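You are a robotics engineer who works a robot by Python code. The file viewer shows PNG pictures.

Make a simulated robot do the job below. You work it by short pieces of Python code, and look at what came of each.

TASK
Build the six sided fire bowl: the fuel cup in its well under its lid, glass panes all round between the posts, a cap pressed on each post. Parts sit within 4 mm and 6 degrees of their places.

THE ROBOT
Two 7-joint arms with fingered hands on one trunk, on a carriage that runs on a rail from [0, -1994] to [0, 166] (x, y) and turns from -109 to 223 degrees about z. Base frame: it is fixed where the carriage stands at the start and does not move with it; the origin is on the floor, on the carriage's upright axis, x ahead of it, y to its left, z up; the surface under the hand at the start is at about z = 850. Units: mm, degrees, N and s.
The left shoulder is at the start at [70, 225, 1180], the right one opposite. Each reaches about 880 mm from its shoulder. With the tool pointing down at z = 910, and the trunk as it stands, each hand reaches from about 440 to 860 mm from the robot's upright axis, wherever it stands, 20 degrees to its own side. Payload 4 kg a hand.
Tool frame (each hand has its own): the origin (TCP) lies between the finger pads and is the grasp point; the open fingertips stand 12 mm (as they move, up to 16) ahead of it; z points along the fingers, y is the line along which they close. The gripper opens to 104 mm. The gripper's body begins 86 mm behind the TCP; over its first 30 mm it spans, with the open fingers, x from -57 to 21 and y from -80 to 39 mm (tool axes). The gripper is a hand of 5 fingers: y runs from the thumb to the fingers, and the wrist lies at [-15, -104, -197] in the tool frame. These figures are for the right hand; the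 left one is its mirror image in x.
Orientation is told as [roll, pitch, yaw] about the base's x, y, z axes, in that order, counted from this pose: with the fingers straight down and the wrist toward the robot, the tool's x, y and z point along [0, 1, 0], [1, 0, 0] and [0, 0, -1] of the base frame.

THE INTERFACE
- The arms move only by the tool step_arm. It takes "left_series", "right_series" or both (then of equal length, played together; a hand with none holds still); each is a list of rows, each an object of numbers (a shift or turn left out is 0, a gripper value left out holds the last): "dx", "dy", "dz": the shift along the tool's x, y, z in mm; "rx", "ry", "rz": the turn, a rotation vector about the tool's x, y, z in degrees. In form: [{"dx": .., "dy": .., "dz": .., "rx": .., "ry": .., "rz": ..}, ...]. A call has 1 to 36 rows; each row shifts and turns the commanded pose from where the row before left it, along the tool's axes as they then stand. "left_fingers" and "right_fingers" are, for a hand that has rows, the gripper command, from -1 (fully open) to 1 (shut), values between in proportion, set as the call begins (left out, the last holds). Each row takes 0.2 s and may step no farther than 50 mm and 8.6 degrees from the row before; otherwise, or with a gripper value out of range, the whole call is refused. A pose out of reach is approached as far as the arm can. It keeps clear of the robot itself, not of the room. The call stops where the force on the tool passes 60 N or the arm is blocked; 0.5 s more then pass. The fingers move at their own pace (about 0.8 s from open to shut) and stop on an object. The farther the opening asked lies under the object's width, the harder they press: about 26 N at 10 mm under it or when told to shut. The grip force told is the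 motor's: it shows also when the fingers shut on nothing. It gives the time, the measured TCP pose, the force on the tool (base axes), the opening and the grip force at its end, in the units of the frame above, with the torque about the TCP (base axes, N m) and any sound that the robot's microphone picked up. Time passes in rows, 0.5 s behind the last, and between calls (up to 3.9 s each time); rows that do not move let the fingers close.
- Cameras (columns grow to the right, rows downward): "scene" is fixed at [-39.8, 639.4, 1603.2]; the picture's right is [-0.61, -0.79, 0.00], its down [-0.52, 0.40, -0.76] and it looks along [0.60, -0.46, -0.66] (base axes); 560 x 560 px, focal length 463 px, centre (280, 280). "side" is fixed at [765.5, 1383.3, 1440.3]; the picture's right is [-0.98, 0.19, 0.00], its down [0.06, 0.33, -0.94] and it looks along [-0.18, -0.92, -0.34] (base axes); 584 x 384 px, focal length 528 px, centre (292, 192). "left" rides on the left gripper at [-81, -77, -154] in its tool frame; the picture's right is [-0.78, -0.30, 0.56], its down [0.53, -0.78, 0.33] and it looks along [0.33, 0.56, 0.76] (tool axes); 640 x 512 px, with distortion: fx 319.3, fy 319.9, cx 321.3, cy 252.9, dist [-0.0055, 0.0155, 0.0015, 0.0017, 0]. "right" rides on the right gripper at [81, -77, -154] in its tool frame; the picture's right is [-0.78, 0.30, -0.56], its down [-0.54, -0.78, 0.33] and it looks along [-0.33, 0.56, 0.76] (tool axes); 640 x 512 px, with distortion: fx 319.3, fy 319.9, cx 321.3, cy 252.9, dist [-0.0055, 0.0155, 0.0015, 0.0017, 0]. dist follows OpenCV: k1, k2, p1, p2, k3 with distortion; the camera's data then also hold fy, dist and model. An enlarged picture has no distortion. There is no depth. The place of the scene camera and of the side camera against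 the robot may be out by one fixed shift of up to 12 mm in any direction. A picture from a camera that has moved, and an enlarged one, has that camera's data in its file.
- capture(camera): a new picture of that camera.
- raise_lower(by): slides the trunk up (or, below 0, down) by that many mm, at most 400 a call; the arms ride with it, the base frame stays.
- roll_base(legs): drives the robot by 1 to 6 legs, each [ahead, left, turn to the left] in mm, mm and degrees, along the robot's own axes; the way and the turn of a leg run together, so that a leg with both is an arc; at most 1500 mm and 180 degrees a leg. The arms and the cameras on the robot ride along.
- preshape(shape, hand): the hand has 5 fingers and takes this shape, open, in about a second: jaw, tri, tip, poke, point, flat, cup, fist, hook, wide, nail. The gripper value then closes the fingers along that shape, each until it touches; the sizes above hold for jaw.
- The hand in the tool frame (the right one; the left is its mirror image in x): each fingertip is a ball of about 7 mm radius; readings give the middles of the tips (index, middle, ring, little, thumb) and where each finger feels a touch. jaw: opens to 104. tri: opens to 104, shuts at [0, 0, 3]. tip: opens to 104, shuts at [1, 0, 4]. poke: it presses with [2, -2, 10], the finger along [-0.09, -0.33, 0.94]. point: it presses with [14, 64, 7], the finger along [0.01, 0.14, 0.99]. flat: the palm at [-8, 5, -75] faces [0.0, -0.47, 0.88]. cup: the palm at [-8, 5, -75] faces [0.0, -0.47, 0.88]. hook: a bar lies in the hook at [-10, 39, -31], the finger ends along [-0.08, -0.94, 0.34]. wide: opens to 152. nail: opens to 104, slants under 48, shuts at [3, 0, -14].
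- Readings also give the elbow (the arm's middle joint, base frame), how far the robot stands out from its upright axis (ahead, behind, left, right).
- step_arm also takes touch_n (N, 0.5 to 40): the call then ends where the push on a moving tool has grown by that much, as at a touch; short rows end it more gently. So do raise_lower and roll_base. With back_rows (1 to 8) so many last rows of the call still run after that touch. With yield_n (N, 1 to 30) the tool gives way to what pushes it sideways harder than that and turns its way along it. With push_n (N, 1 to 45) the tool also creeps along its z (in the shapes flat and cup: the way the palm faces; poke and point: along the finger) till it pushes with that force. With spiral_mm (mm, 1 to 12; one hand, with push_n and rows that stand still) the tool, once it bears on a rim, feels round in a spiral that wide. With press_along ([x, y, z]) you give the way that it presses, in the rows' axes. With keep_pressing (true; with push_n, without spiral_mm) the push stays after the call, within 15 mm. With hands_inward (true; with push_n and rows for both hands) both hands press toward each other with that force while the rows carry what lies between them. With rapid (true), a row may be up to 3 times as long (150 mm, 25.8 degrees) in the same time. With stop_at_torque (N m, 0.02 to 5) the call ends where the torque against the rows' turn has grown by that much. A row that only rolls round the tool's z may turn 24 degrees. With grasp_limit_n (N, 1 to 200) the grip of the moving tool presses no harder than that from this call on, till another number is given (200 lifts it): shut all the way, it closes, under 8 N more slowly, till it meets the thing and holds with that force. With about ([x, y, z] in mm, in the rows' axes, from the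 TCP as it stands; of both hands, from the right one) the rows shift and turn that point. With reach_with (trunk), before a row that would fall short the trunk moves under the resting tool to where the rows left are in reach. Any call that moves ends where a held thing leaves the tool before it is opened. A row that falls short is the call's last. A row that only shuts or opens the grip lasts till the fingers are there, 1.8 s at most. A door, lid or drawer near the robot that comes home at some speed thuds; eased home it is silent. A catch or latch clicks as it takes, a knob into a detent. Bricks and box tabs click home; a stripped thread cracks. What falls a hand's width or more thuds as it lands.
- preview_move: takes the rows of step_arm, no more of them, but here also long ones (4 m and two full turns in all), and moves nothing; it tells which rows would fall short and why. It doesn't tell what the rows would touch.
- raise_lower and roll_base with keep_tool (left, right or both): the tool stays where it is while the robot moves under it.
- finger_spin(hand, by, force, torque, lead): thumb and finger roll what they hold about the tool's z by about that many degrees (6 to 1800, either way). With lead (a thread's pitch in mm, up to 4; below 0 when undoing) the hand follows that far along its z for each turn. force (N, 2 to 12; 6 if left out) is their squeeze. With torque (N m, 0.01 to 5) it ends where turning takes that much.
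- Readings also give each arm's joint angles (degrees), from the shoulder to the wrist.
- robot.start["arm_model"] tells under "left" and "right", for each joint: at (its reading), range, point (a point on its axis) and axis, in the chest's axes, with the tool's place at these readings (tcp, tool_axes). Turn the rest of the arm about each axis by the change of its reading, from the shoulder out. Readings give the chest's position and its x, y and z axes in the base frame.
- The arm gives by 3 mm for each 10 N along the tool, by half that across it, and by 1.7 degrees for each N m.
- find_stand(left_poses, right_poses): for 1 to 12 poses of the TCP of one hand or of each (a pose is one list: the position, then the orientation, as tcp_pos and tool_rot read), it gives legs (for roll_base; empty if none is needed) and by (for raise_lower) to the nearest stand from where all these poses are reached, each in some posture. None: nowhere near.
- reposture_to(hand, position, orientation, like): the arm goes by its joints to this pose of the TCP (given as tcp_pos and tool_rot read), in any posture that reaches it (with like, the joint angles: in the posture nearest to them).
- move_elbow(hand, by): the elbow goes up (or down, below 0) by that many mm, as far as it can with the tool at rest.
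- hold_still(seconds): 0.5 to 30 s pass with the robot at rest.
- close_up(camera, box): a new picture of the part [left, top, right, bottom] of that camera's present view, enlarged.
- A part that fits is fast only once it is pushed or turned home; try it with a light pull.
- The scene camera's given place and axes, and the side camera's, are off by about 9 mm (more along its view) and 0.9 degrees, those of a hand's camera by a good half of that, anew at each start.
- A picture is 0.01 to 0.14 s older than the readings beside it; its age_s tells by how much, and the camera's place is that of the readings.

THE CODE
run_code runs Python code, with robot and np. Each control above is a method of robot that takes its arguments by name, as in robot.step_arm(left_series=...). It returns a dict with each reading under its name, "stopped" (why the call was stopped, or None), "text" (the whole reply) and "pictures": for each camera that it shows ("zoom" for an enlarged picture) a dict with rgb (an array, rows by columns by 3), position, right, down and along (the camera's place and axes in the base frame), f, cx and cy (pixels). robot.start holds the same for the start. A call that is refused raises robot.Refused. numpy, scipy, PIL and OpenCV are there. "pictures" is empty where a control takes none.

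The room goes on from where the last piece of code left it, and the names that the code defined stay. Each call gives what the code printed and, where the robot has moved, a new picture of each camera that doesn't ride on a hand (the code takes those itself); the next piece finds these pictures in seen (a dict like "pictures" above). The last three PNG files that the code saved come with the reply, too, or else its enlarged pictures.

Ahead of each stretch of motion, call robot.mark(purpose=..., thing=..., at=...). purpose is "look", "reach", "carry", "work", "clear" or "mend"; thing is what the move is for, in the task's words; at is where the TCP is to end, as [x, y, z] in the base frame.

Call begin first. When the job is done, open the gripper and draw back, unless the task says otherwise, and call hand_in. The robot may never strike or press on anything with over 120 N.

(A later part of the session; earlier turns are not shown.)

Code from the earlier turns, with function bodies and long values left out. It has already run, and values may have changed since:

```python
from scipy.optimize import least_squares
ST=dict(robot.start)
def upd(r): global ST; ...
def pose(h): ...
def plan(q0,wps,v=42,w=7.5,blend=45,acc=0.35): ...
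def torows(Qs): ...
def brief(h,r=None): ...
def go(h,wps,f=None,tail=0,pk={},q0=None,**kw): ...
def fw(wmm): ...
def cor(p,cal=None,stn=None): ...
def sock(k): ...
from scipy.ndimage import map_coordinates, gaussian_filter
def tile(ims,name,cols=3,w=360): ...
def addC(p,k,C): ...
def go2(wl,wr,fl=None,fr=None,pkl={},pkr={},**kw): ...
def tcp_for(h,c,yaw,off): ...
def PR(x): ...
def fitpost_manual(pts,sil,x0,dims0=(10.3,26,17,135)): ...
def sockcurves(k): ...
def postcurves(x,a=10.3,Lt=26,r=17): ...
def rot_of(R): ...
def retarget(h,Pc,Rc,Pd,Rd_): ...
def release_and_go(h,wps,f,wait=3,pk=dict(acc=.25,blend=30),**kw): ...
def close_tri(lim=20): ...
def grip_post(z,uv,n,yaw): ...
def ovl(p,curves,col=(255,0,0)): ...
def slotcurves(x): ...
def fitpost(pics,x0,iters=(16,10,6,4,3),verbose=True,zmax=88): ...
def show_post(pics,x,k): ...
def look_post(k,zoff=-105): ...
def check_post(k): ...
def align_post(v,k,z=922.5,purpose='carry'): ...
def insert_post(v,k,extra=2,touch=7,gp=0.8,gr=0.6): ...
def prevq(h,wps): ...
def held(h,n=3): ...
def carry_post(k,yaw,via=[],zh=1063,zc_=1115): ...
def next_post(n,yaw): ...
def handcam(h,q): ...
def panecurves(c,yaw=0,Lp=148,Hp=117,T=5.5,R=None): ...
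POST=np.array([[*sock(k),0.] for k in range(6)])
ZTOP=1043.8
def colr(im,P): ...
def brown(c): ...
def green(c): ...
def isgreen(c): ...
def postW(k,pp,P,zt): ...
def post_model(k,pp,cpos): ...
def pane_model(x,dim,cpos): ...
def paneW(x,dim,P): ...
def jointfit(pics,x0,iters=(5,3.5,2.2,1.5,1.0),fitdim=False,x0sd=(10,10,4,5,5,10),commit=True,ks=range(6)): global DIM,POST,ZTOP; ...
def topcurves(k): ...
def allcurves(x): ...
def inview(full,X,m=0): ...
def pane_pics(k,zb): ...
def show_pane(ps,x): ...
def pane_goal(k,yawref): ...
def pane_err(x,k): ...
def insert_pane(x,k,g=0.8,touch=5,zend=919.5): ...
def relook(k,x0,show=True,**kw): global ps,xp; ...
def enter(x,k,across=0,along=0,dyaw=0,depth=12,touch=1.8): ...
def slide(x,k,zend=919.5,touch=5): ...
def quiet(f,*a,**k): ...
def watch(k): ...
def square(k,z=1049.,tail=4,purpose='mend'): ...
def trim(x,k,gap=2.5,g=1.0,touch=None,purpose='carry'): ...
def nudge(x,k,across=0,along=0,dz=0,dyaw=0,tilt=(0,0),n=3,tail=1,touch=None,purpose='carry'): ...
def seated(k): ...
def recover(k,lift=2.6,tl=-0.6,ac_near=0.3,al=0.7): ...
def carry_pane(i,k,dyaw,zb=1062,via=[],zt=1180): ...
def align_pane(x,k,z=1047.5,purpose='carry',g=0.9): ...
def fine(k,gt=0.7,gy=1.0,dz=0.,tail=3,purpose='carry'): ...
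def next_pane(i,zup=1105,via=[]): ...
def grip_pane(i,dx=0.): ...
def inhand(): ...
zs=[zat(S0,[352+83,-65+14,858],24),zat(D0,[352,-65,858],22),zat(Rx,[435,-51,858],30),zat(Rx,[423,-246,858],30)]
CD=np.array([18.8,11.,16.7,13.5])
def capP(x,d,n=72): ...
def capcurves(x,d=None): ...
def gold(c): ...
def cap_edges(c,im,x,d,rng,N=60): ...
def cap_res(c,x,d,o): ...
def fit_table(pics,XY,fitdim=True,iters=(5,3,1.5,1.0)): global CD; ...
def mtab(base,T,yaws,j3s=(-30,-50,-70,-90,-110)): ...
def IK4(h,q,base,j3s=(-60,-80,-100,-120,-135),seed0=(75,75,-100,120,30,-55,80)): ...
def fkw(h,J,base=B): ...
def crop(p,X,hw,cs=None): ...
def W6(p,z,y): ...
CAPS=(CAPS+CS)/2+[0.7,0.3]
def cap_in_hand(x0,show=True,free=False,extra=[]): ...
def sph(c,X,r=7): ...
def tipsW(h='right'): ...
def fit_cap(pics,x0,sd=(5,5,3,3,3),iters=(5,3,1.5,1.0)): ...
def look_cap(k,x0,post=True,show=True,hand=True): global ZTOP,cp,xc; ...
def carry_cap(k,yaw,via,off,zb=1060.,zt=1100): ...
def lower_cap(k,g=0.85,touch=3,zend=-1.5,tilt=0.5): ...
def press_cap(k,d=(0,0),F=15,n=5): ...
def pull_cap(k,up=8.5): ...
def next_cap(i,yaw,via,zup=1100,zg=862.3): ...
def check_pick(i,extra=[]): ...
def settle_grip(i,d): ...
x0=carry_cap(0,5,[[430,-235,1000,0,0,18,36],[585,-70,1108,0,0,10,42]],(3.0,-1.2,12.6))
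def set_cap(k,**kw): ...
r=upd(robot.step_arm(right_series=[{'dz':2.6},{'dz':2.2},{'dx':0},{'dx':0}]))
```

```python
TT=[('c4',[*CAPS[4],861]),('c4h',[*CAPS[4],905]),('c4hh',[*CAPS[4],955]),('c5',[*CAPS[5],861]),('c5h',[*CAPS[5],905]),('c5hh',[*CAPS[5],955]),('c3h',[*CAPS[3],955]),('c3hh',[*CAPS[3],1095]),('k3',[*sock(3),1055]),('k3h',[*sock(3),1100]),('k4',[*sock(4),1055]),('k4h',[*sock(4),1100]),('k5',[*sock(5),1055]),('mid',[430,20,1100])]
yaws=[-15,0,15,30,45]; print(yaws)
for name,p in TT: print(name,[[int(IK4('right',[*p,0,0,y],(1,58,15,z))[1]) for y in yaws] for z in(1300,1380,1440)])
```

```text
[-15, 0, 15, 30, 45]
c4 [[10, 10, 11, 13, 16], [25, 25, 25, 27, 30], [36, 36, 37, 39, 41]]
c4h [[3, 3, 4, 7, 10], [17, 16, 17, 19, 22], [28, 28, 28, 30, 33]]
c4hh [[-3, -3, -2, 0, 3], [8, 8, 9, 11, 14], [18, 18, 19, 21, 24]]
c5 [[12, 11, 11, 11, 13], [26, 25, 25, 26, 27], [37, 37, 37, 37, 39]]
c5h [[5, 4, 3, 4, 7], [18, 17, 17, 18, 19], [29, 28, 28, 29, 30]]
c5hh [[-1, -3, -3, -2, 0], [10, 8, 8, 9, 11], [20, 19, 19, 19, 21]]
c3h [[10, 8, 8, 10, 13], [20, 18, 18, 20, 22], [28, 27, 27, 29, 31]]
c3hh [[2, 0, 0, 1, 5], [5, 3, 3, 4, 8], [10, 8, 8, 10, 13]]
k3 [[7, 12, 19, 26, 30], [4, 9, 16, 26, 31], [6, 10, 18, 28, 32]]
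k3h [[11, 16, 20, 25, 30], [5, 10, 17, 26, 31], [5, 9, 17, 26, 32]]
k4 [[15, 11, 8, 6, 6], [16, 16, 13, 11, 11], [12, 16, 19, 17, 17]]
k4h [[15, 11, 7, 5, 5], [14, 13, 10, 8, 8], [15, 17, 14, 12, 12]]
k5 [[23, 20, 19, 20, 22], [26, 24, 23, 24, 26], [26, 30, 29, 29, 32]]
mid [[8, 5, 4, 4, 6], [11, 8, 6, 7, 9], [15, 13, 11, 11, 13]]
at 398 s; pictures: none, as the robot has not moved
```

```python
q=pose('right'); robot.mark(purpose='clear',thing='cap',at=[float(q[0]),float(q[1]),float(q[2]+130)])
r=upd(robot.step_arm(right_series=[{'dx':0}],right_fingers=fw(52))); brief('right',r)
if ST['right_width']>45:
    r=upd(robot.raise_lower(by=130)); brief('right',r); print(ST['chest position'],pose('left'))
    def reach_cap(i,yaw,via,zg=861.3,zh=950):
        t=tcp_for('right',CAPS[i],yaw,(0.8,-0.3)); wps=via+[[*t,zh,0,0,yaw,36],[*t,zg,0,0,yaw,15]]
        if not prevq('right',wps): return False
        robot.mark(purpose='reach',thing='cap',at=[float(t[0]),float(t[1]),float(zg)])
        go('right',wps,tail=2,pk=dict(acc=.25,blend=40)); check_pick(i); return True
    reach_cap(4,25,[[510,-80,1100,0,0,17,42]],zg=862)
```

```text
right t 399.9 pose [ 654.5  111.6 1054.4    0.1   -0.2    4.9] F [0.4, 0.3, -0.2] T [0.02, 0.01, 0.01] w 52.2 g 0.1 elb [453.1, -214.0, 1223.4] J [74.9, 30.5, -77.0, 92.6, 42.2, -82.6, 70.6] stop None
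   | left_mean force: [0.09, 0.05, 0.18]
   | right_mean force: [-0.14, -0.05, 0.5]
   | right joints allow a turn about the tool's z of: [110.0, -140.0]
right t 402.1 pose [ 654.7  111.5 1183.5    0.1   -0.1    4.9] F [0.0, 0.6, -0.8] T [-0.03, -0.02, -0.02] w 52.2 g 0.2 elb [449.1, -214.4, 1356.1] J [74.9, 30.5, -77.2, 92.5, 42.3, -82.4, 70.7] stop None
[0.0, 57.4, 1429.6] [ 339.1  679.9 1207.7   -0.4    0.3    0.1]
['every row is in reach']
right t 406.5 pose [ 358.5 -137.5  862.     0.1   -0.2   25. ] F [0.9, 0.6, 0.3] T [0.01, 0.02, 0.0] w 52.2 g 0.1 elb [258.1, -418.7, 1288.1] J [22.8, 66.7, -94.9, 112.5, -27.6, -43.3, 103.0] stop None
   | left_mean force: [0.04, 0.16, 0.12]
   | right_mean force: [-0.15, -0.22, 0.37]
   | right joints allow a turn about the tool's z of: [140.0, -300.0]
cap in tool (fixed cams) [ 2.3  0.1 12. ] tips z [857.9 858.6 858.9]
cap [ 356.9 -134.4  851.3    0.     0. ] +- [0.3 0.1 0.4 0.  0. ] inl 91 110 in tool [ 3.5 -0.2 10.7]
at 407 s; pictures: scene, side, b.png
```

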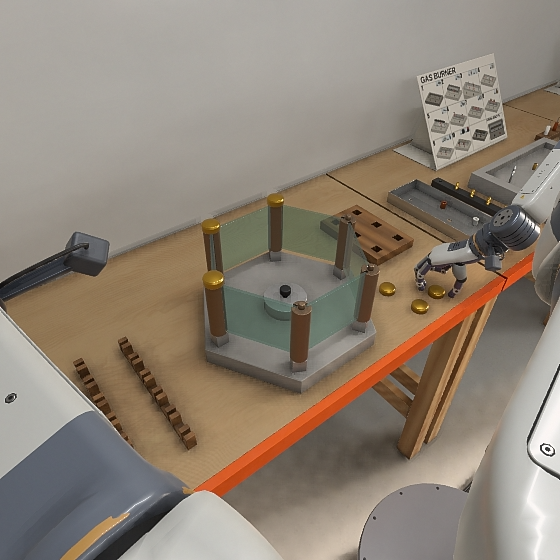

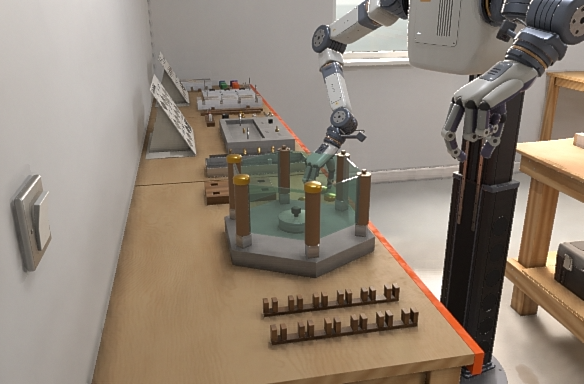

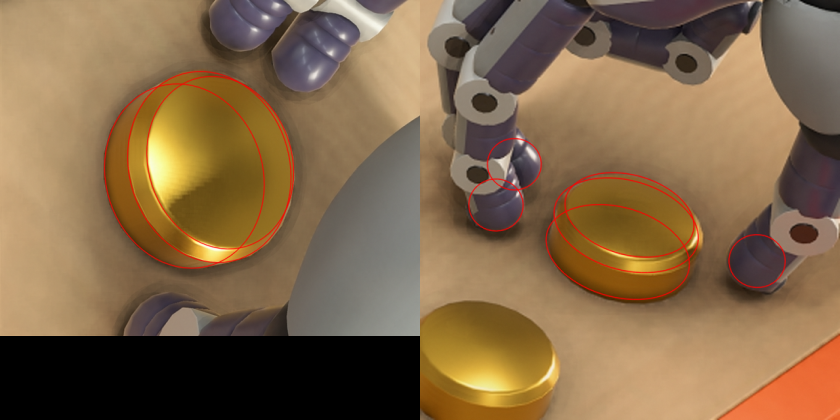

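```python
v=settle_grip(4,(0,0,0))
if held('right') and ST['right_grasp_force']>15:
    x0=carry_cap(3,30,[[420,-100,1030,0,0,27,36],[450,40,1112,0,0,30,42]],(2.8,-1.0,11.3))
    if x0 is not None: look_cap(3,x0)
```

```text
right t 408.6 pose [ 358.8 -137.5  862.1    0.    -0.2   25. ] F [-0.9, 0.5, 0.1] T [-0.02, 0.0, 0.01] w 25.0 g 23.9 elb [258.1, -418.7, 1288.1] J [22.8, 66.7, -94.9, 112.5, -27.6, -43.4, 103.0] stop None
   | left_mean force: [0.05, -0.04, -0.01]
   | right_mean force: [-0.12, 0.0, 0.43]
   | right_touch: [[7.5, 17.2, 2.7], [-8.3, 12.3, 2.5], -, -, [0.7, -17.7, 1.0]]
   | right joints allow a turn about the tool's z of: [140.0, -300.0]
cap in tool (fixed cams) [ 2.5 -0.2 12.1] tips z [857.8 859.2 860.6]
cap [ 356.7 -133.   852.3   -0.     0. ] +- [0.3 0.1 0.5 0.  0. ] inl 79 97 in tool [4.9 0.  9.8]
['every row is in reach']
right t 414.0 pose [ 370.4  278.  1070.8   -0.2    0.1   30.1] F [0.5, -0.3, -0.9] T [0.0, 0.02, 0.01] w 24.2 g 24.4 elb [405.2, -82.5, 1246.6] J [57.4, 6.2, -90.3, 107.9, 21.1, -91.9, 82.4] stop None
   | left_mean force: [0.01, 0.1, -0.05]
   | right_mean force: [0.04, 0.1, -0.13]
   | right_touch: [[6.9, 16.7, 2.2], [-7.4, 13.0, 3.0], -, -, [1.0, -18.6, 1.1]]
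   | right joints allow a turn about the tool's z of: [90.0, -210.0]
cap [ 365.75  281.75 1060.24   -1.89    1.68] +- [0.21 0.21 0.24 0.82 0.88] [('scene', 74, 86), ('side', 32, 39)]
post [367.13 278.78  -1.39] cap-post [-1.38  2.96] bottom above post top 16.71
in tool [ 5.6 -2.1 10.5]
at 414 s; pictures: scene, side, b.png
```

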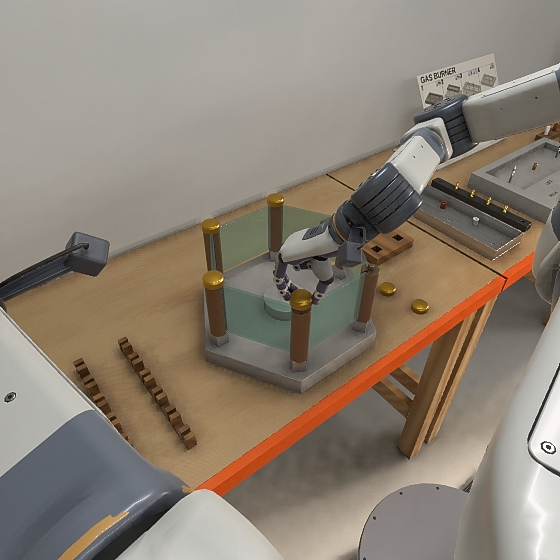

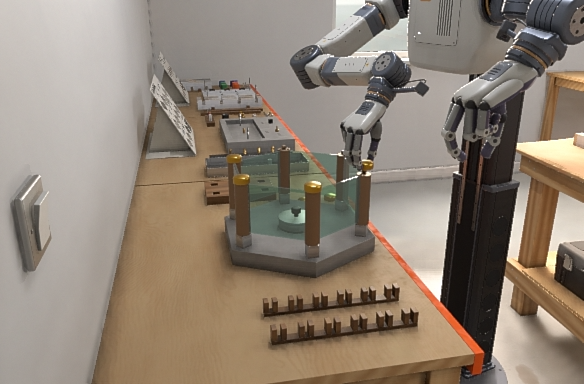

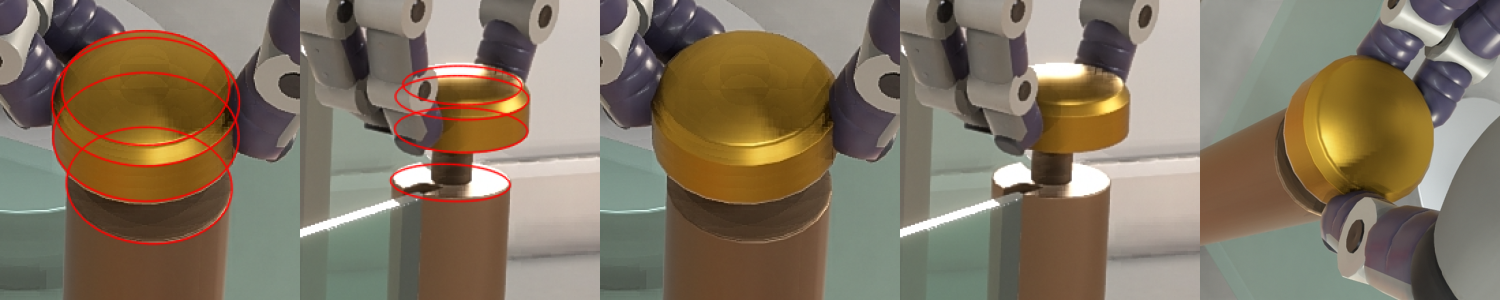

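```python
def set_cap(k,**kw):
    x0=lower_cap(k,**kw); look_cap(k,x0,post=False)
    if xc[2]-ZTOP>3.0: print('NOT DOWN'); return False
    press_cap(k,d=-0.4*(xc[:2]-POST[k,:2]-[0.2,0.7]),F=14,n=4); z1=quiet(look_cap,k,xc,post=False,show=False)[2]; F=ST['right_force'][2]
    pull_cap(k,up=0.62*F+3.6); look_cap(k,xc,post=False); print('pressed z',round(z1-ZTOP,2),'pull',ST['right_mean force']); return True
set_cap(3,g=0.8,tilt=0.4)
```

```text
right t 416.7 pose [ 371.8  276.5 1056.1    0.2   -1.    30.2] F [0.9, 0.2, -1.1] T [0.08, -0.12, 0.04] w 23.7 g 24.2 elb [404.4, -89.6, 1238.8] J [55.9, 7.1, -91.7, 107.4, 18.2, -89.7, 83.0] stop stopped in row 10 (right hand): the force on the tool changed by as much as was asked; the commanded pose now lies on the row's line, as far along as the tool got
   | right_touch: [[7.8, 16.3, 3.9], [-5.4, 12.7, 4.3], -, -, [1.4, -18.3, 0.9]]
   | right joints allow a turn about the tool's z of: [90.0, -210.0]
   | heard: snap
   | stopped in row 10 (right hand): the force on the tool changed by as much as was asked; the commanded pose now lies on the row's line, as far along as the tool got
None ['heard: snap']
cap [ 367.61  280.01 1044.79   -0.51    1.25] +- [0.21 0.19 0.24 0.77 0.82] [('scene', 71, 91), ('side', 39, 39)]
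post [367.13 278.78  -1.39] cap-post [0.48 1.23] bottom above post top 1.25
in tool [ 5.1 -2.  11.3]
right t 418.0 pose [ 371.1  276.6 1055.2    0.6   -1.3   30.1] F [1.2, -1.2, 13.9] T [0.06, -0.05, 0.04] w 23.9 g 24.2 elb [404.3, -92.3, 1237.5] J [55.6, 7.1, -91.7, 107.0, 17.6, -89.1, 83.0] stop None
   | left_mean force: [-0.06, -0.14, 0.06]
   | right_mean force: [1.03, -1.68, 13.88]
   | right_touch: [[7.4, 16.9, 3.3], [-6.6, 12.7, 3.5], -, -, [1.0, -17.8, 2.3]]
   | right joints allow a turn about the tool's z of: [40.0, -210.0]
right t 419.3 pose [ 371.4  274.8 1058.9    0.3   -1.    30.3] F [0.6, 0.5, -7.4] T [0.06, -0.16, 0.03] w 23.0 g 23.4 elb [401.0, -95.6, 1240.8] J [55.8, 7.2, -91.3, 107.8, 18.1, -90.1, 82.7] stop None
   | left_mean force: [-0.07, -0.07, 0.17]
   | right_mean force: [0.88, 0.05, -6.84]
   | right_touch: [[7.6, 16.5, 3.1], [-6.0, 12.8, 4.1], -, -, [0.8, -19.3, 1.2]]
   | right joints allow a turn about the tool's z of: [90.0, -220.0]
cap [ 367.47  279.35 1046.51   -0.21    0.9 ] +- [0.21 0.19 0.24 0.76 0.81] [('scene', 72, 92), ('side', 39, 39)]
post [367.13 278.78  -1.39] cap-post [0.34 0.57] bottom above post top 2.98
in tool [ 5.8 -1.3 12.4]
pressed z 1.24 pull [0.88, 0.05, -6.84]
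at 419 s; pictures: scene, side, b.png
```

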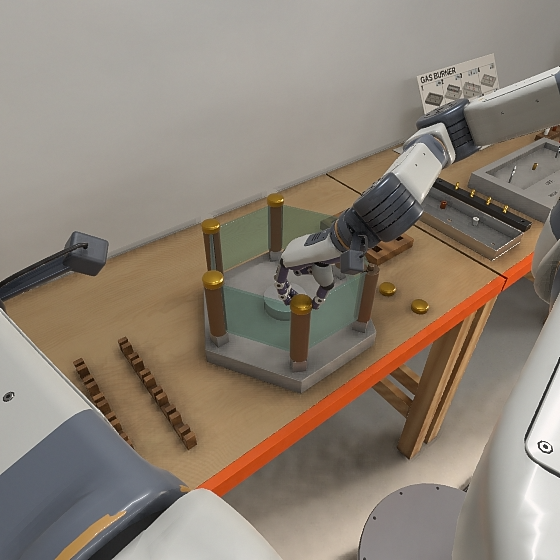

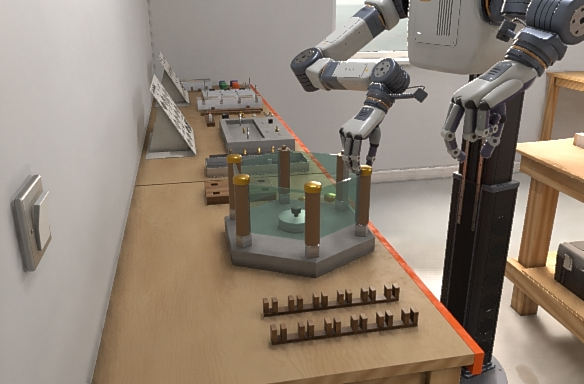

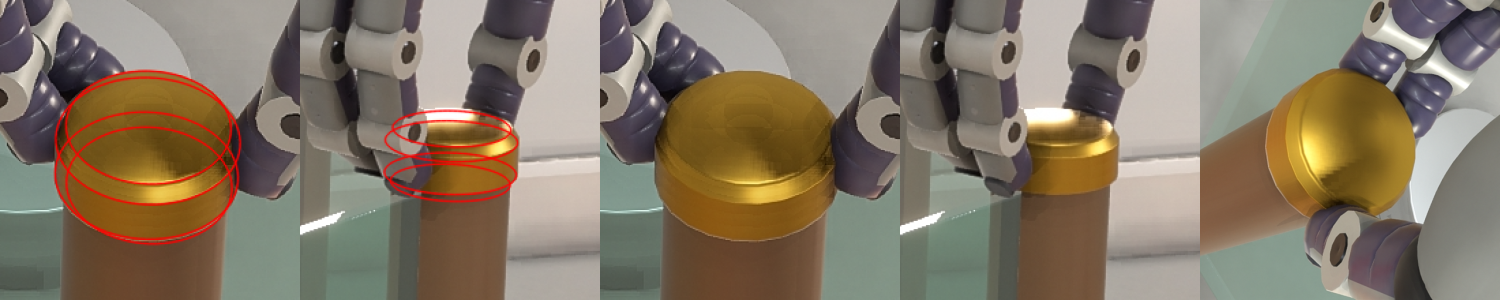

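```python
def ease_back(k,zs):
    d=(xc[2]-ZTOP-zs)+0.45*(-ST['right_mean force'][2])+0.2
    r=upd(robot.step_arm(right_series=[{'dz':d*.55},{'dz':d*.45},{'dx':0},{'dx':0}])); brief('right',r); look_cap(k,np.r_[xc[:2],ZTOP+zs,xc[3:]],post=False,show=False); return xc[2]-ZTOP<zs+0.5
if ease_back(3,1.24): next_cap(5,25,[[420,110,1110,0,0,28,42],[390,-45,1075,0,0,25,42]],zg=861.8)
```

```text
right t 420.2 pose [ 370.7  276.2 1055.7    0.3   -1.1   30.2] F [2.1, 0.0, -1.7] T [0.1, -0.13, 0.06] w 23.0 g 24.0 elb [402.1, -91.5, 1235.8] J [55.5, 7.2, -91.5, 107.6, 17.7, -89.9, 82.8] stop None
   | left_mean force: [0.15, 0.2, 0.86]
   | right_mean force: [1.03, 0.21, -0.68]
   | right_touch: [[7.8, 16.9, 2.7], [-5.5, 11.8, 3.1], -, -, [1.1, -17.9, 0.3]]
   | right joints allow a turn about the tool's z of: [90.0, -210.0]
cap [ 366.98  279.31 1044.78   -0.13    0.78] +- [0.21 0.19 0.24 0.77 0.81] [('scene', 72, 90), ('side', 39, 39)]
post [367.13 278.78  -1.39] cap-post [-0.16  0.53] bottom above post top 1.25
in tool [ 4.5 -1.9 10.9]
['right hand would fall short: row 3 (row 3: joint 4 at its end (1 is at the shoulder); short by 10.0 mm and 0.0 degrees; another posture of the arm reaches the last pose; with reach_with the robot looks for a place from which the rows are in reach)']
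at 420 s; pictures: scene, side, 1657_zoom.png, 1658_zoom.png
```

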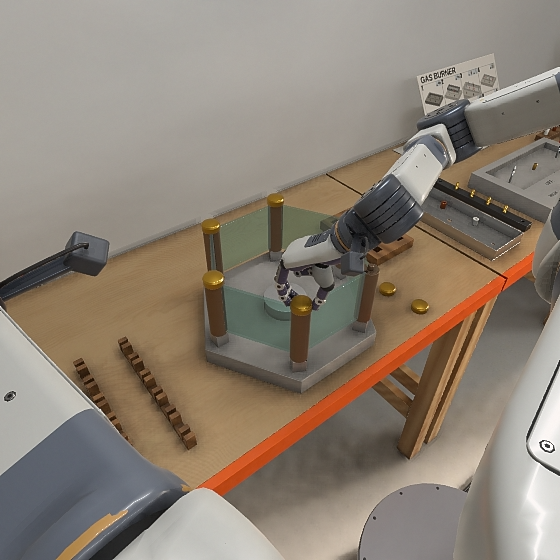

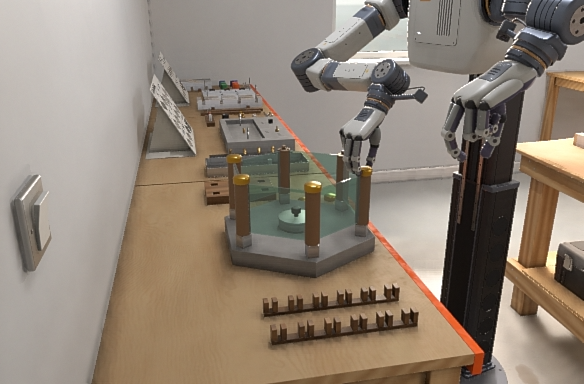

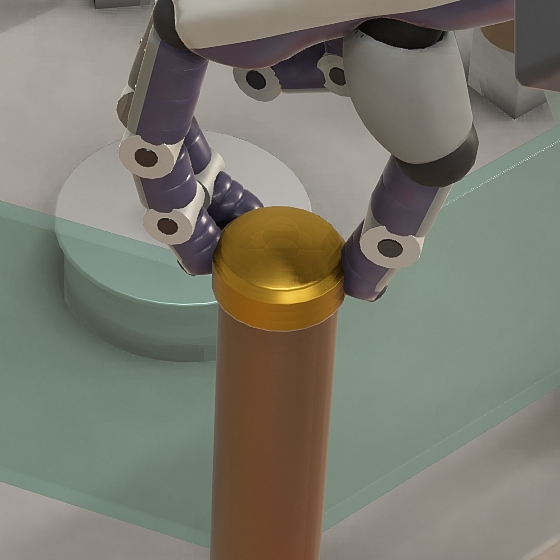

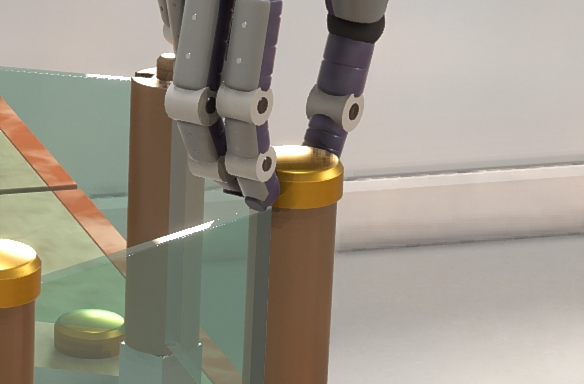

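```python
def next_cap(i,yaw,via,zup=1100,zg=862.3,zh=955):
    q=pose('right'); F=ST['right_mean force'][2]; q0=q.copy(); q0[2]-=0.5*F; t=tcp_for('right',CAPS[i],yaw,(0.3,-0.3))
    wps=[[q[0],q[1],zup,0,0,q[5],22]]+via+[[*t,zh,0,0,yaw,36],[*t,zg,0,0,yaw,15]]
    if not prevq('right',wps): return False
    rows=[{'dx':0}]*2+torows(plan(q0,wps,acc=.25,blend=40))+[{'dx':0}]*2; assert len(rows)<=36,len(rows)
    robot.mark(purpose='reach',thing='cap',at=[float(t[0]),float(t[1]),float(zg)])
    r=upd(robot.step_arm(right_series=rows,right_fingers=fw(52))); brief('right',r); check_pick(i); return True
next_cap(5,25,[[440,110,1108,0,0,28,42],[430,-45,1085,0,0,25,42]],zg=861.8,zh=945)
```

```text
['every row is in reach']
right t 426.2 pose [349.8 -65.9 863.3   0.1   0.1  25. ] F [-0.1, 1.4, 2.7] T [0.0, -0.08, 0.01] w 52.1 g 0.0 elb [278.8, -383.1, 1242.8] J [25.0, 56.9, -96.1, 113.8, -21.1, -53.4, 96.6] stop None
   | left_mean force: [-0.34, 0.48, 0.12]
   | right_mean force: [0.35, 0.19, 2.1]
   | right_touch: [[13.2, 34.8, 12.5], [-13.0, 31.6, 12.5], -, -, -]
   | right joints allow a turn about the tool's z of: [120.0, -310.0]
cap in tool (fixed cams) [ 0.7  0.  13.3] tips z [859.8 859.1 861. ]
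cap [348.9 -63.9 852.3   0.    0. ] +- [0.3 0.1 0.4 0.  0. ] inl 91 110 in tool [ 2.2  0.  11.1]
at 426 s; pictures: scene, side, b.png
```

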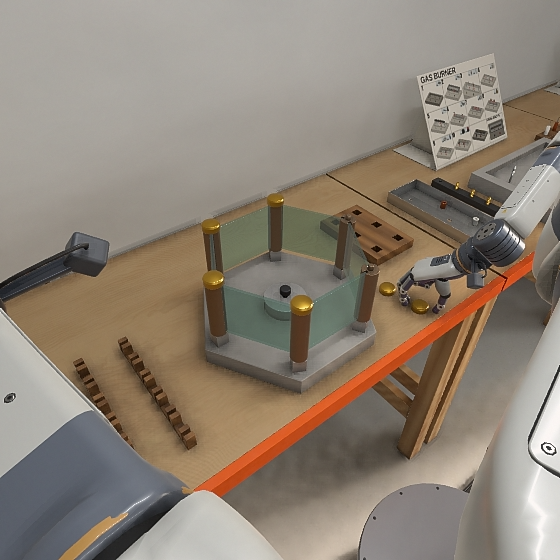

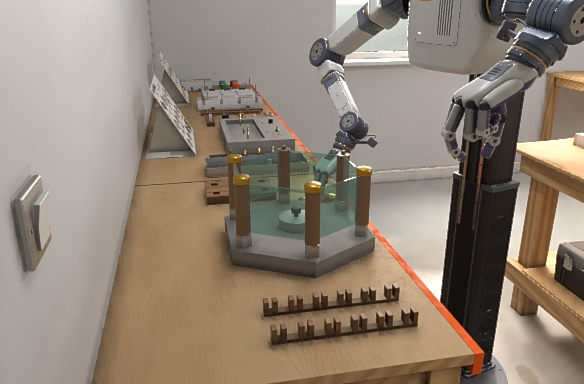

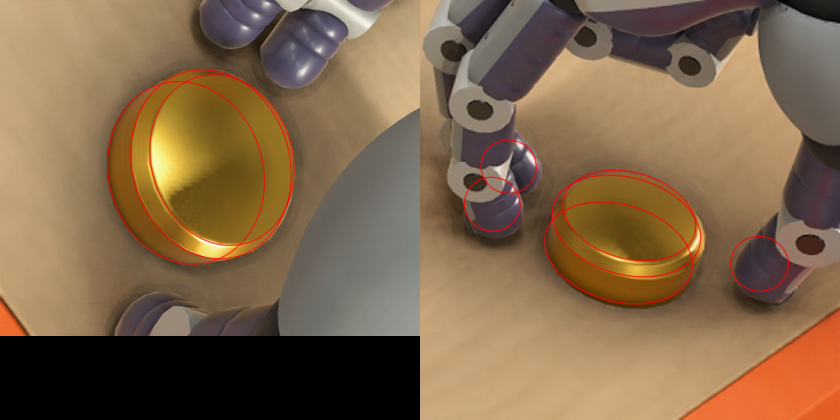

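```python
v=settle_grip(5,(0,0,0))
if held('right') and ST['right_grasp_force']>15:
    x0=carry_cap(4,15,[[425,-50,1045,0,0,22,36],[432,35,1105,0,0,18,42]],(v[0]*0+3.2,-1.5,11.3),zt=1098)
    if x0 is not None: look_cap(4,x0)
```

```text
right t 428.8 pose [349.8 -65.  862.2   0.1   0.1  25. ] F [0.7, 0.6, 2.5] T [0.03, -0.02, -0.01] w 25.7 g 24.4 elb [278.0, -384.2, 1242.9] J [25.0, 56.9, -96.1, 113.9, -21.1, -53.4, 96.7] stop None
   | left_mean force: [0.01, 0.09, -0.07]
   | right_mean force: [1.05, 0.15, 2.69]
   | right_touch: [[9.0, 17.8, 4.4], [-6.6, 16.6, 2.5], -, -, [-0.2, -17.5, 0.7]]
   | right joints allow a turn about the tool's z of: [120.0, -310.0]
cap in tool (fixed cams) [-0.1 -0.4 12.2] tips z [857.9 859.  859.4]
cap [347.8 -63.7 854.2  -0.   -0. ] +- [0.3 0.2 0.5 0.  0. ] inl 77 98 in tool [ 2.  -1.2  8. ]
['every row is in reach']
right t 432.9 pose [ 370.   110.1 1070.4   -0.2    0.    15.1] F [0.4, 0.1, -0.7] T [0.0, -0.01, 0.03] w 26.2 g 15.9 elb [389.1, -226.4, 1232.4] J [49.2, 29.6, -89.1, 132.3, 13.0, -102.6, 91.9] stop None
   | left_mean force: [-0.34, 0.07, 0.24]
   | right_mean force: [0.71, -0.11, -0.41]
   | right_touch: [[7.8, 16.5, 2.5], [-5.2, 15.1, 2.8], -, -, [0.8, -17.9, 1.3]]
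   | right joints allow a turn about the tool's z of: [60.0, -280.0]
cap [ 370.63  110.12 1056.25    0.96   -1.99] +- [0.25 0.4  0.26 0.66 0.91] [('scene', 59, 85), ('side', 28, 45)]
post [366.86 114.05   1.13] cap-post [ 3.77 -3.93] bottom above post top 12.72
in tool [-0.1  0.6 14.1]
at 433 s; pictures: scene, side, b.png
```

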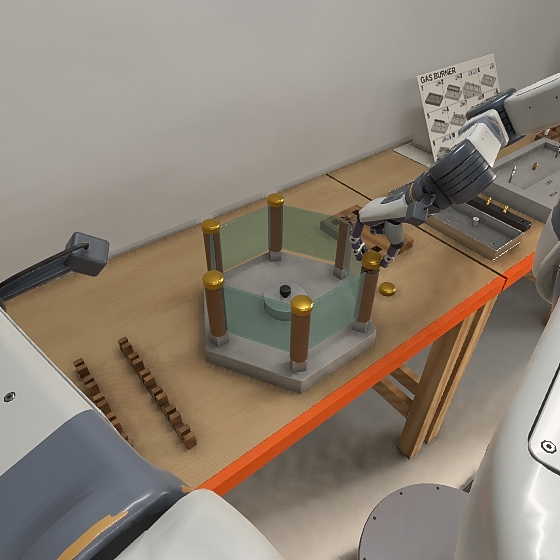

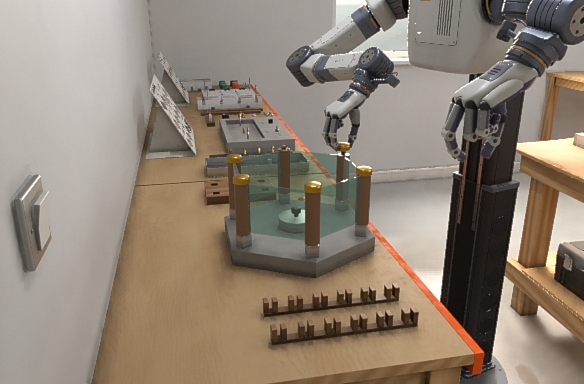

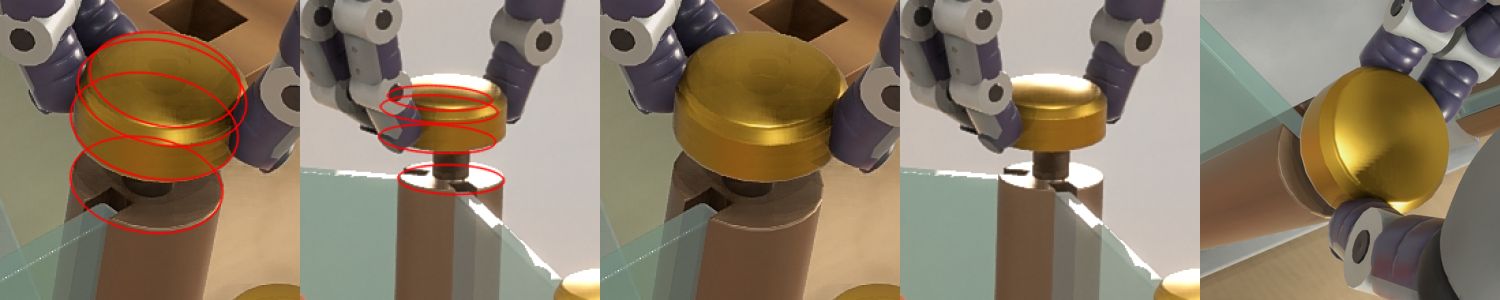

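```python
def fit_cap(pics,x0,sd=(5,5,3,3,3),iters=(5,3,1.5,1.0)):
    IM=[gaussian_filter(np.asarray(p['rgb'],float),(0.9,0.9,0)) for p in pics]; C=[cor(p) for p in pics]; x0=np.array(x0,float); v=x0.copy(); sd=np.array(sd,float)
    for rng in iters:
        obs=[]
        for ip in range(len(pics)):
            o=cap_edges(C[ip],IM[ip],v,CD,rng,N=120)
            if o is None: continue
            if pics[ip]['cam']=='side': m=o[0][:,1]>-0.35; o=(o[0][m],o[1][m],o[2])
            if len(o[0])>2: obs.append((ip,o))
        def res(v):
            r=np.concatenate([cap_res(C[ip],v,CD,o) for ip,o in obs]); fs=max(1,rng); return np.r_[np.sign(r)*fs*np.sqrt(np.log1p((r/fs)**2))*0.5,(v-x0)/sd]
        s=least_squares(res,v,max_nfev=15); v=s.x
    e=np.sqrt(np.diag(np.linalg.inv(s.jac.T@s.jac)))
    print('cap',v.round(2),'+-',e.round(2),[(pics[ip]['cam'],int((np.abs(cap_res(C[ip],v,CD,o))<1.2).sum()),len(o[0])) for ip,o in obs]); return v
look_cap(4,[368,112.5,1059,0,0],post=False)
```

```text
cap [ 368.28  112.17 1058.68   -1.61    1.07] +- [0.25 0.29 0.27 0.74 0.81] [('scene', 84, 104), ('side', 34, 41)]
post [366.86 114.05   1.13] cap-post [ 1.41 -1.87] bottom above post top 15.15
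in tool [ 2.5 -1.1 11.7]
at 433 s; pictures: b.png
```

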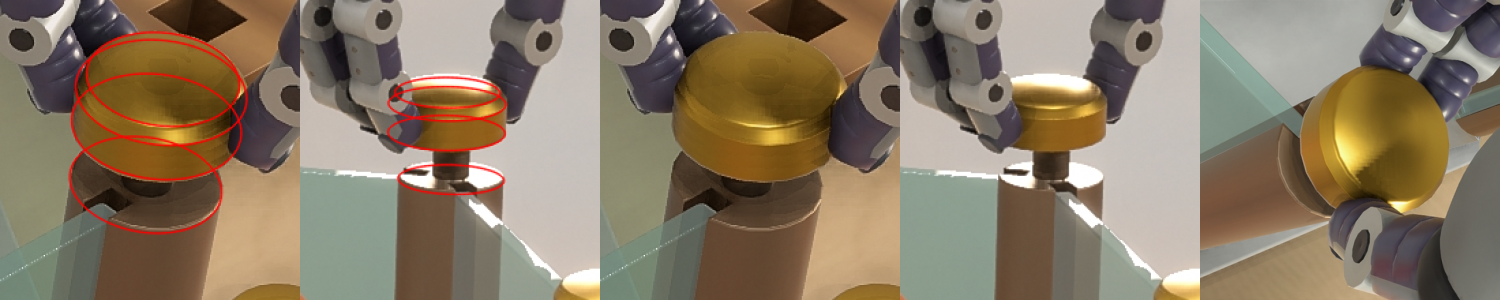

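```python
def set_cap(k,a=0.5,b=2.8,**kw):
    global zs
    x0=lower_cap(k,**kw); look_cap(k,x0,post=False)
    if xc[2]-ZTOP>3.0: print('NOT DOWN'); return False
    press_cap(k,d=-0.4*(xc[:2]-POST[k,:2]-[0.2,0.7]),F=14,n=4); zs=quiet(look_cap,k,xc,post=False,show=False)[2]-ZTOP; F=ST['right_force'][2]
    pull_cap(k,up=a*F+b); look_cap(k,xc,post=False); print('pressed z',round(zs,2),'pull',ST['right_mean force']); return True
set_cap(4,g=1.0,tilt=0.3)
```

```text
right t 435.6 pose [ 367.4  111.8 1056.1    0.2   -0.4   15.2] F [-0.2, -0.1, -1.2] T [0.07, -0.08, 0.02] w 26.2 g 19.0 elb [385.0, -228.4, 1223.3] J [47.7, 29.6, -90.5, 130.9, 10.2, -100.9, 92.4] stop stopped in row 10 (right hand): the force on the tool changed by as much as was asked; the commanded pose now lies on the row's line, as far along as the tool got
   | right_touch: [[9.1, 17.3, 3.6], [-7.0, 15.5, 2.9], -, -, [0.5, -18.2, 0.9]]
   | right joints allow a turn about the tool's z of: [20.0, -90.0]
   | heard: snap
   | stopped in row 10 (right hand): the force on the tool changed by as much as was asked; the commanded pose now lies on the row's line, as far along as the tool got
None ['heard: snap']
cap [ 367.24  114.46 1044.72   -0.      0.41] +- [0.28 0.28 0.27 0.71 0.89] [('scene', 79, 98), ('side', 40, 45)]
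post [366.86 114.05   1.13] cap-post [0.38 0.41] bottom above post top 1.19
in tool [ 2.6  0.5 11.4]
right t 436.7 pose [ 367.   113.1 1054.6    0.5   -1.    15.1] F [0.7, -1.9, 12.4] T [0.05, -0.08, 0.0] w 25.9 g 24.3 elb [382.1, -228.9, 1222.4] J [47.4, 29.7, -90.5, 130.7, 9.4, -100.3, 92.4] stop None
   | left_mean force: [-0.03, 0.05, -0.05]
   | right_mean force: [0.52, -1.46, 13.81]
   | right_touch: [[7.6, 16.9, 3.9], [-7.0, 15.2, 2.2], -, -, [1.5, -17.5, 1.3]]
   | right joints allow a turn about the tool's z of: [20.0, -90.0]
right t 438.1 pose [ 368.8  113.2 1055.7    0.2   -0.6   15.2] F [0.7, 0.2, -2.6] T [0.05, -0.15, 0.02] w 25.5 g 23.7 elb [381.2, -226.8, 1221.0] J [47.4, 29.6, -90.2, 130.9, 9.8, -101.0, 92.1] stop None
   | left_mean force: [-0.12, 0.47, 0.14]
   | right_mean force: [0.76, 0.17, -2.4]
   | right_touch: [[9.4, 16.6, 4.5], [-6.6, 14.6, 3.0], -, -, [0.5, -17.9, 1.6]]
   | right joints allow a turn about the tool's z of: [20.0, -90.0]
cap [ 366.67  114.98 1044.88    0.3     0.35] +- [0.28 0.29 0.28 0.7  0.87] [('scene', 82, 102), ('side', 42, 46)]
post [366.86 114.05   1.13] cap-post [-0.19  0.94] bottom above post top 1.35
in tool [ 2.2 -1.7 10.8]
pressed z 1.29 pull [0.76, 0.17, -2.4]
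at 438 s; pictures: scene, side, b.png
```

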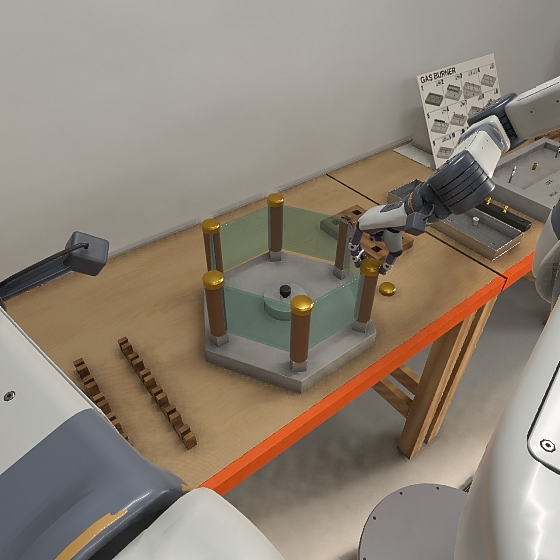

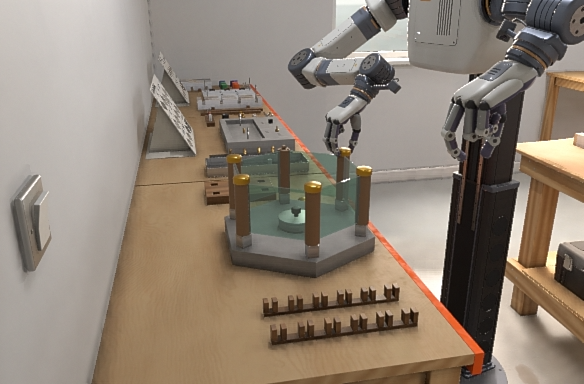

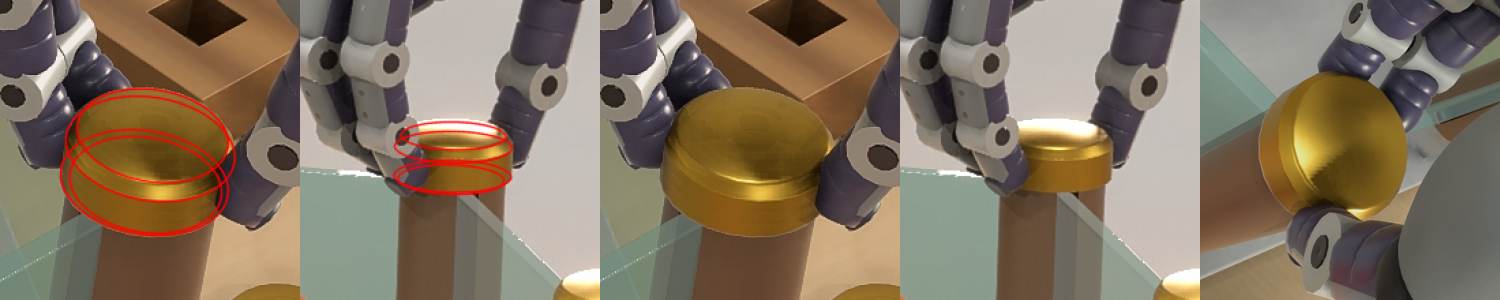

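```python
next_cap(3,15,[[435,20,1102,0,0,15,36],[436,-55,1075,0,0,15,40]],zg=862.2,zh=950,zup=1098)
```

```text
['every row is in reach']
right t 443.3 pose [431.6 -51.7 861.7   0.1   0.3  14.6] F [0.5, 0.4, -0.2] T [0.01, 0.01, 0.04] w 52.3 g 0.1 elb [304.0, -358.5, 1233.8] J [30.0, 52.1, -90.0, 106.5, -8.2, -54.7, 95.2] stop None
   | left_mean force: [-0.04, -0.36, -0.11]
   | right_mean force: [-0.23, 0.14, 0.16]
   | right joints allow a turn about the tool's z of: [120.0, -330.0]
cap in tool (fixed cams) [-0.2  2.8 11.7] tips z [858.  858.8 859.2]
cap [433.8 -50.1 851.1   0.    0. ] +- [0.3 0.2 0.5 0.  0. ] inl 89 108 in tool [ 0.9  2.6 10.5]
at 443 s; pictures: scene, side, b.png
```

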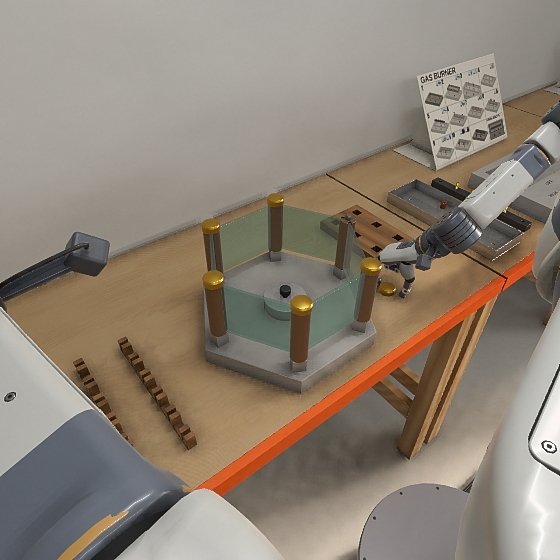

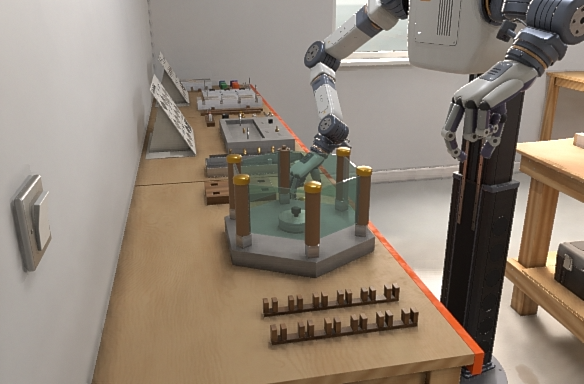

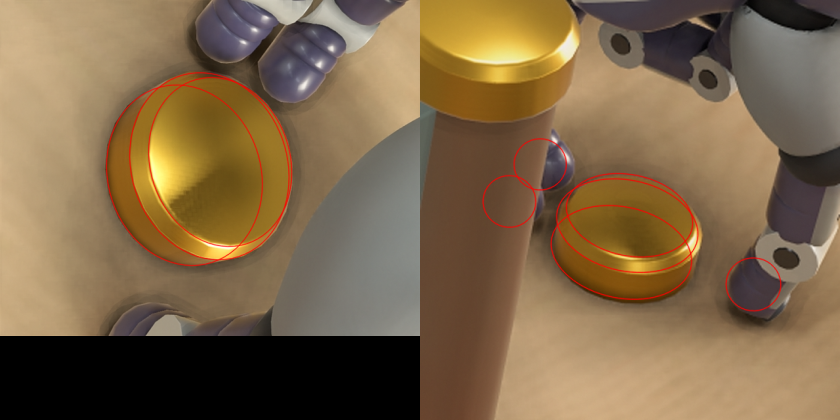

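```python
v=settle_grip(3,(0,0,0))
if held('right') and ST['right_grasp_force']>15:
    x0=carry_cap(5,15,[[436,-55,1105,0,0,15,36]],(1.5,-0.3,11.5),zt=1105)
    if x0 is not None: look_cap(5,x0)
```

```text
right t 445.6 pose [431.7 -51.6 861.7   0.1   0.3  14.7] F [0.1, 0.2, -0.3] T [-0.02, 0.01, -0.01] w 30.0 g 17.1 elb [298.0, -360.2, 1233.4] J [30.0, 52.1, -90.0, 106.5, -8.2, -54.8, 95.1] stop None
   | left_mean force: [0.07, -0.21, -0.03]
   | right_mean force: [0.05, 0.02, -0.04]
   | right_touch: [[8.1, 17.2, 2.2], [-5.8, 15.2, 2.0], -, -, [1.6, -18.3, 0.7]]
   | right joints allow a turn about the tool's z of: [120.0, -330.0]
cap in tool (fixed cams) [-0.3  2.7 11.7] tips z [857.6 858.1 859. ]
cap [429.9 -51.  852.6  -0.    0. ] +- [0.3 0.2 0.5 0.  0. ] inl 75 96 in tool [ 1.  -1.5  9.1]
['every row is in reach']
right t 449.6 pose [ 512.7   31.  1072.6   -0.2   -0.2   15.1] F [0.5, 0.7, -0.5] T [0.0, -0.02, 0.03] w 27.5 g 22.7 elb [374.4, -325.8, 1295.8] J [54.3, 49.4, -80.1, 122.0, 25.2, -76.5, 76.5] stop None
   | left_mean force: [-0.14, -0.02, 0.14]
   | right_mean force: [-0.17, 0.0, -0.39]
   | right_touch: [[7.8, 17.5, 3.4], [-7.5, 14.5, 3.8], -, -, [0.3, -17.8, 0.9]]
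   | right joints allow a turn about the tool's z of: [100.0, -230.0]
cap [ 511.58   30.52 1061.39   -2.19    1.18] +- [0.29 0.3  0.25 0.65 0.73] [('scene', 91, 99), ('side', 47, 49)]
post [510.78  31.11   2.62] cap-post [ 0.8  -0.58] bottom above post top 17.86
in tool [-0.1 -1.2 11.2]
at 450 s; pictures: scene, side, b.png
```

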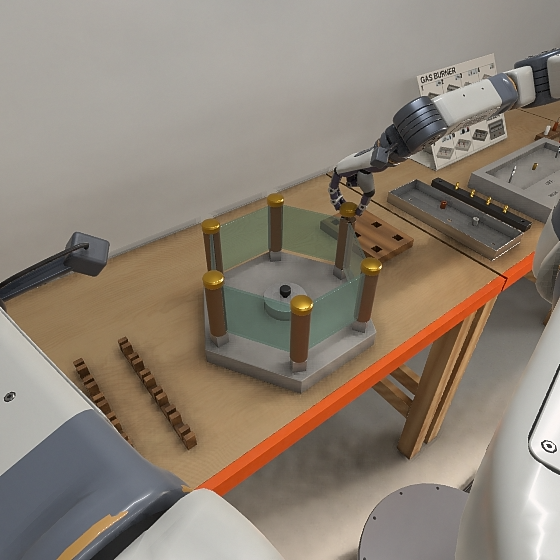

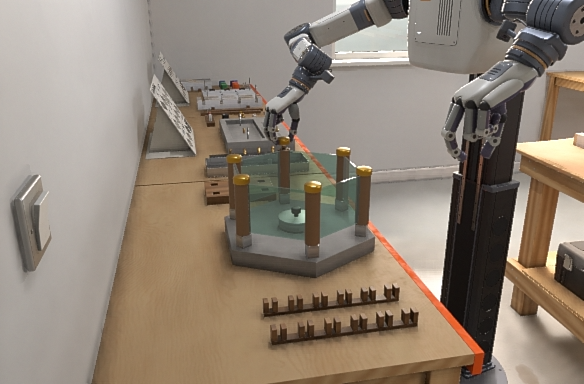

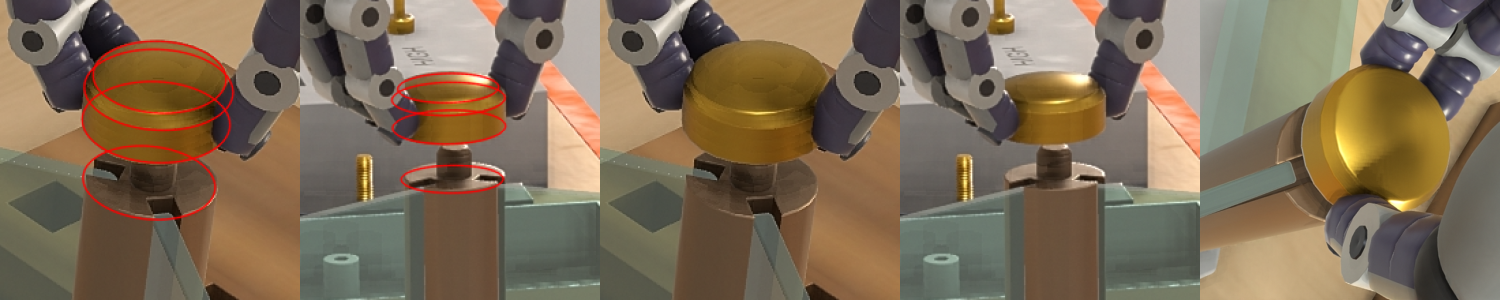

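```python
set_cap(5,a=0.55,b=3.2,g=1.0,tilt=0.35)
```

```text
right t 452.2 pose [ 510.9   30.6 1056.3    0.5   -0.7   15.1] F [0.8, -0.6, -0.9] T [0.07, -0.07, -0.07] w 26.9 g 24.0 elb [370.0, -329.3, 1287.6] J [52.0, 49.4, -80.6, 121.0, 22.2, -74.3, 77.6] stop stopped in row 10 (right hand): the force on the tool changed by as much as was asked; the commanded pose now lies on the row's line, as far along as the tool got
   | right_touch: [[8.3, 16.4, 3.5], [-6.5, 15.2, 2.8], -, -, [-0.2, -17.8, 0.7]]
   | right joints allow a turn about the tool's z of: [100.0, -230.0]
   | heard: snap
   | stopped in row 10 (right hand): the force on the tool changed by as much as was asked; the commanded pose now lies on the row's line, as far along as the tool got
None ['heard: snap']
cap [ 510.86   30.93 1044.76   -0.12    0.46] +- [0.31 0.33 0.29 0.78 0.81] [('scene', 78, 89), ('side', 42, 48)]
post [510.78  31.11   2.62] cap-post [ 0.07 -0.17] bottom above post top 1.23
in tool [ 0.2 -0.1 11.5]
right t 453.3 pose [ 511.4   33.  1054.1    0.7   -1.3   15. ] F [0.0, -1.4, 14.3] T [0.07, 0.01, -0.03] w 27.2 g 24.6 elb [370.0, -327.4, 1284.9] J [51.6, 49.1, -80.5, 120.5, 21.5, -73.9, 77.7] stop None
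   | left_mean force: [0.04, -0.26, 0.09]
   | right_mean force: [-0.3, -1.15, 12.47]
   | right_touch: [[7.8, 16.4, 2.7], [-7.5, 15.3, 2.4], -, -, [0.0, -16.9, 1.7]]
   | right joints allow a turn about the tool's z of: [100.0, -230.0]
right t 454.6 pose [ 510.3   30.7 1057.2    0.6   -0.8   15.1] F [1.1, 1.1, -5.6] T [0.05, -0.19, -0.02] w 25.8 g 23.7 elb [368.6, -327.6, 1284.7] J [51.7, 49.4, -80.2, 121.3, 22.0, -74.6, 77.5] stop None
   | left_mean force: [-0.08, -0.28, 0.06]
   | right_mean force: [1.15, 0.65, -5.47]
   | right_touch: [[8.4, 16.7, 3.4], [-6.7, 15.2, 3.4], -, -, [0.7, -18.1, 0.5]]
   | right joints allow a turn about the tool's z of: [100.0, -240.0]
cap [ 509.3    31.64 1045.9    -0.15   -0.46] +- [0.32 0.33 0.3  0.85 0.81] [('scene', 78, 88), ('side', 42, 48)]
post [510.78  31.11   2.62] cap-post [-1.49  0.53] bottom above post top 2.37
in tool [ 1.  -0.9 11.3]
pressed z 1.34 pull [1.15, 0.65, -5.47]
at 455 s; pictures: scene, side, b.png
```

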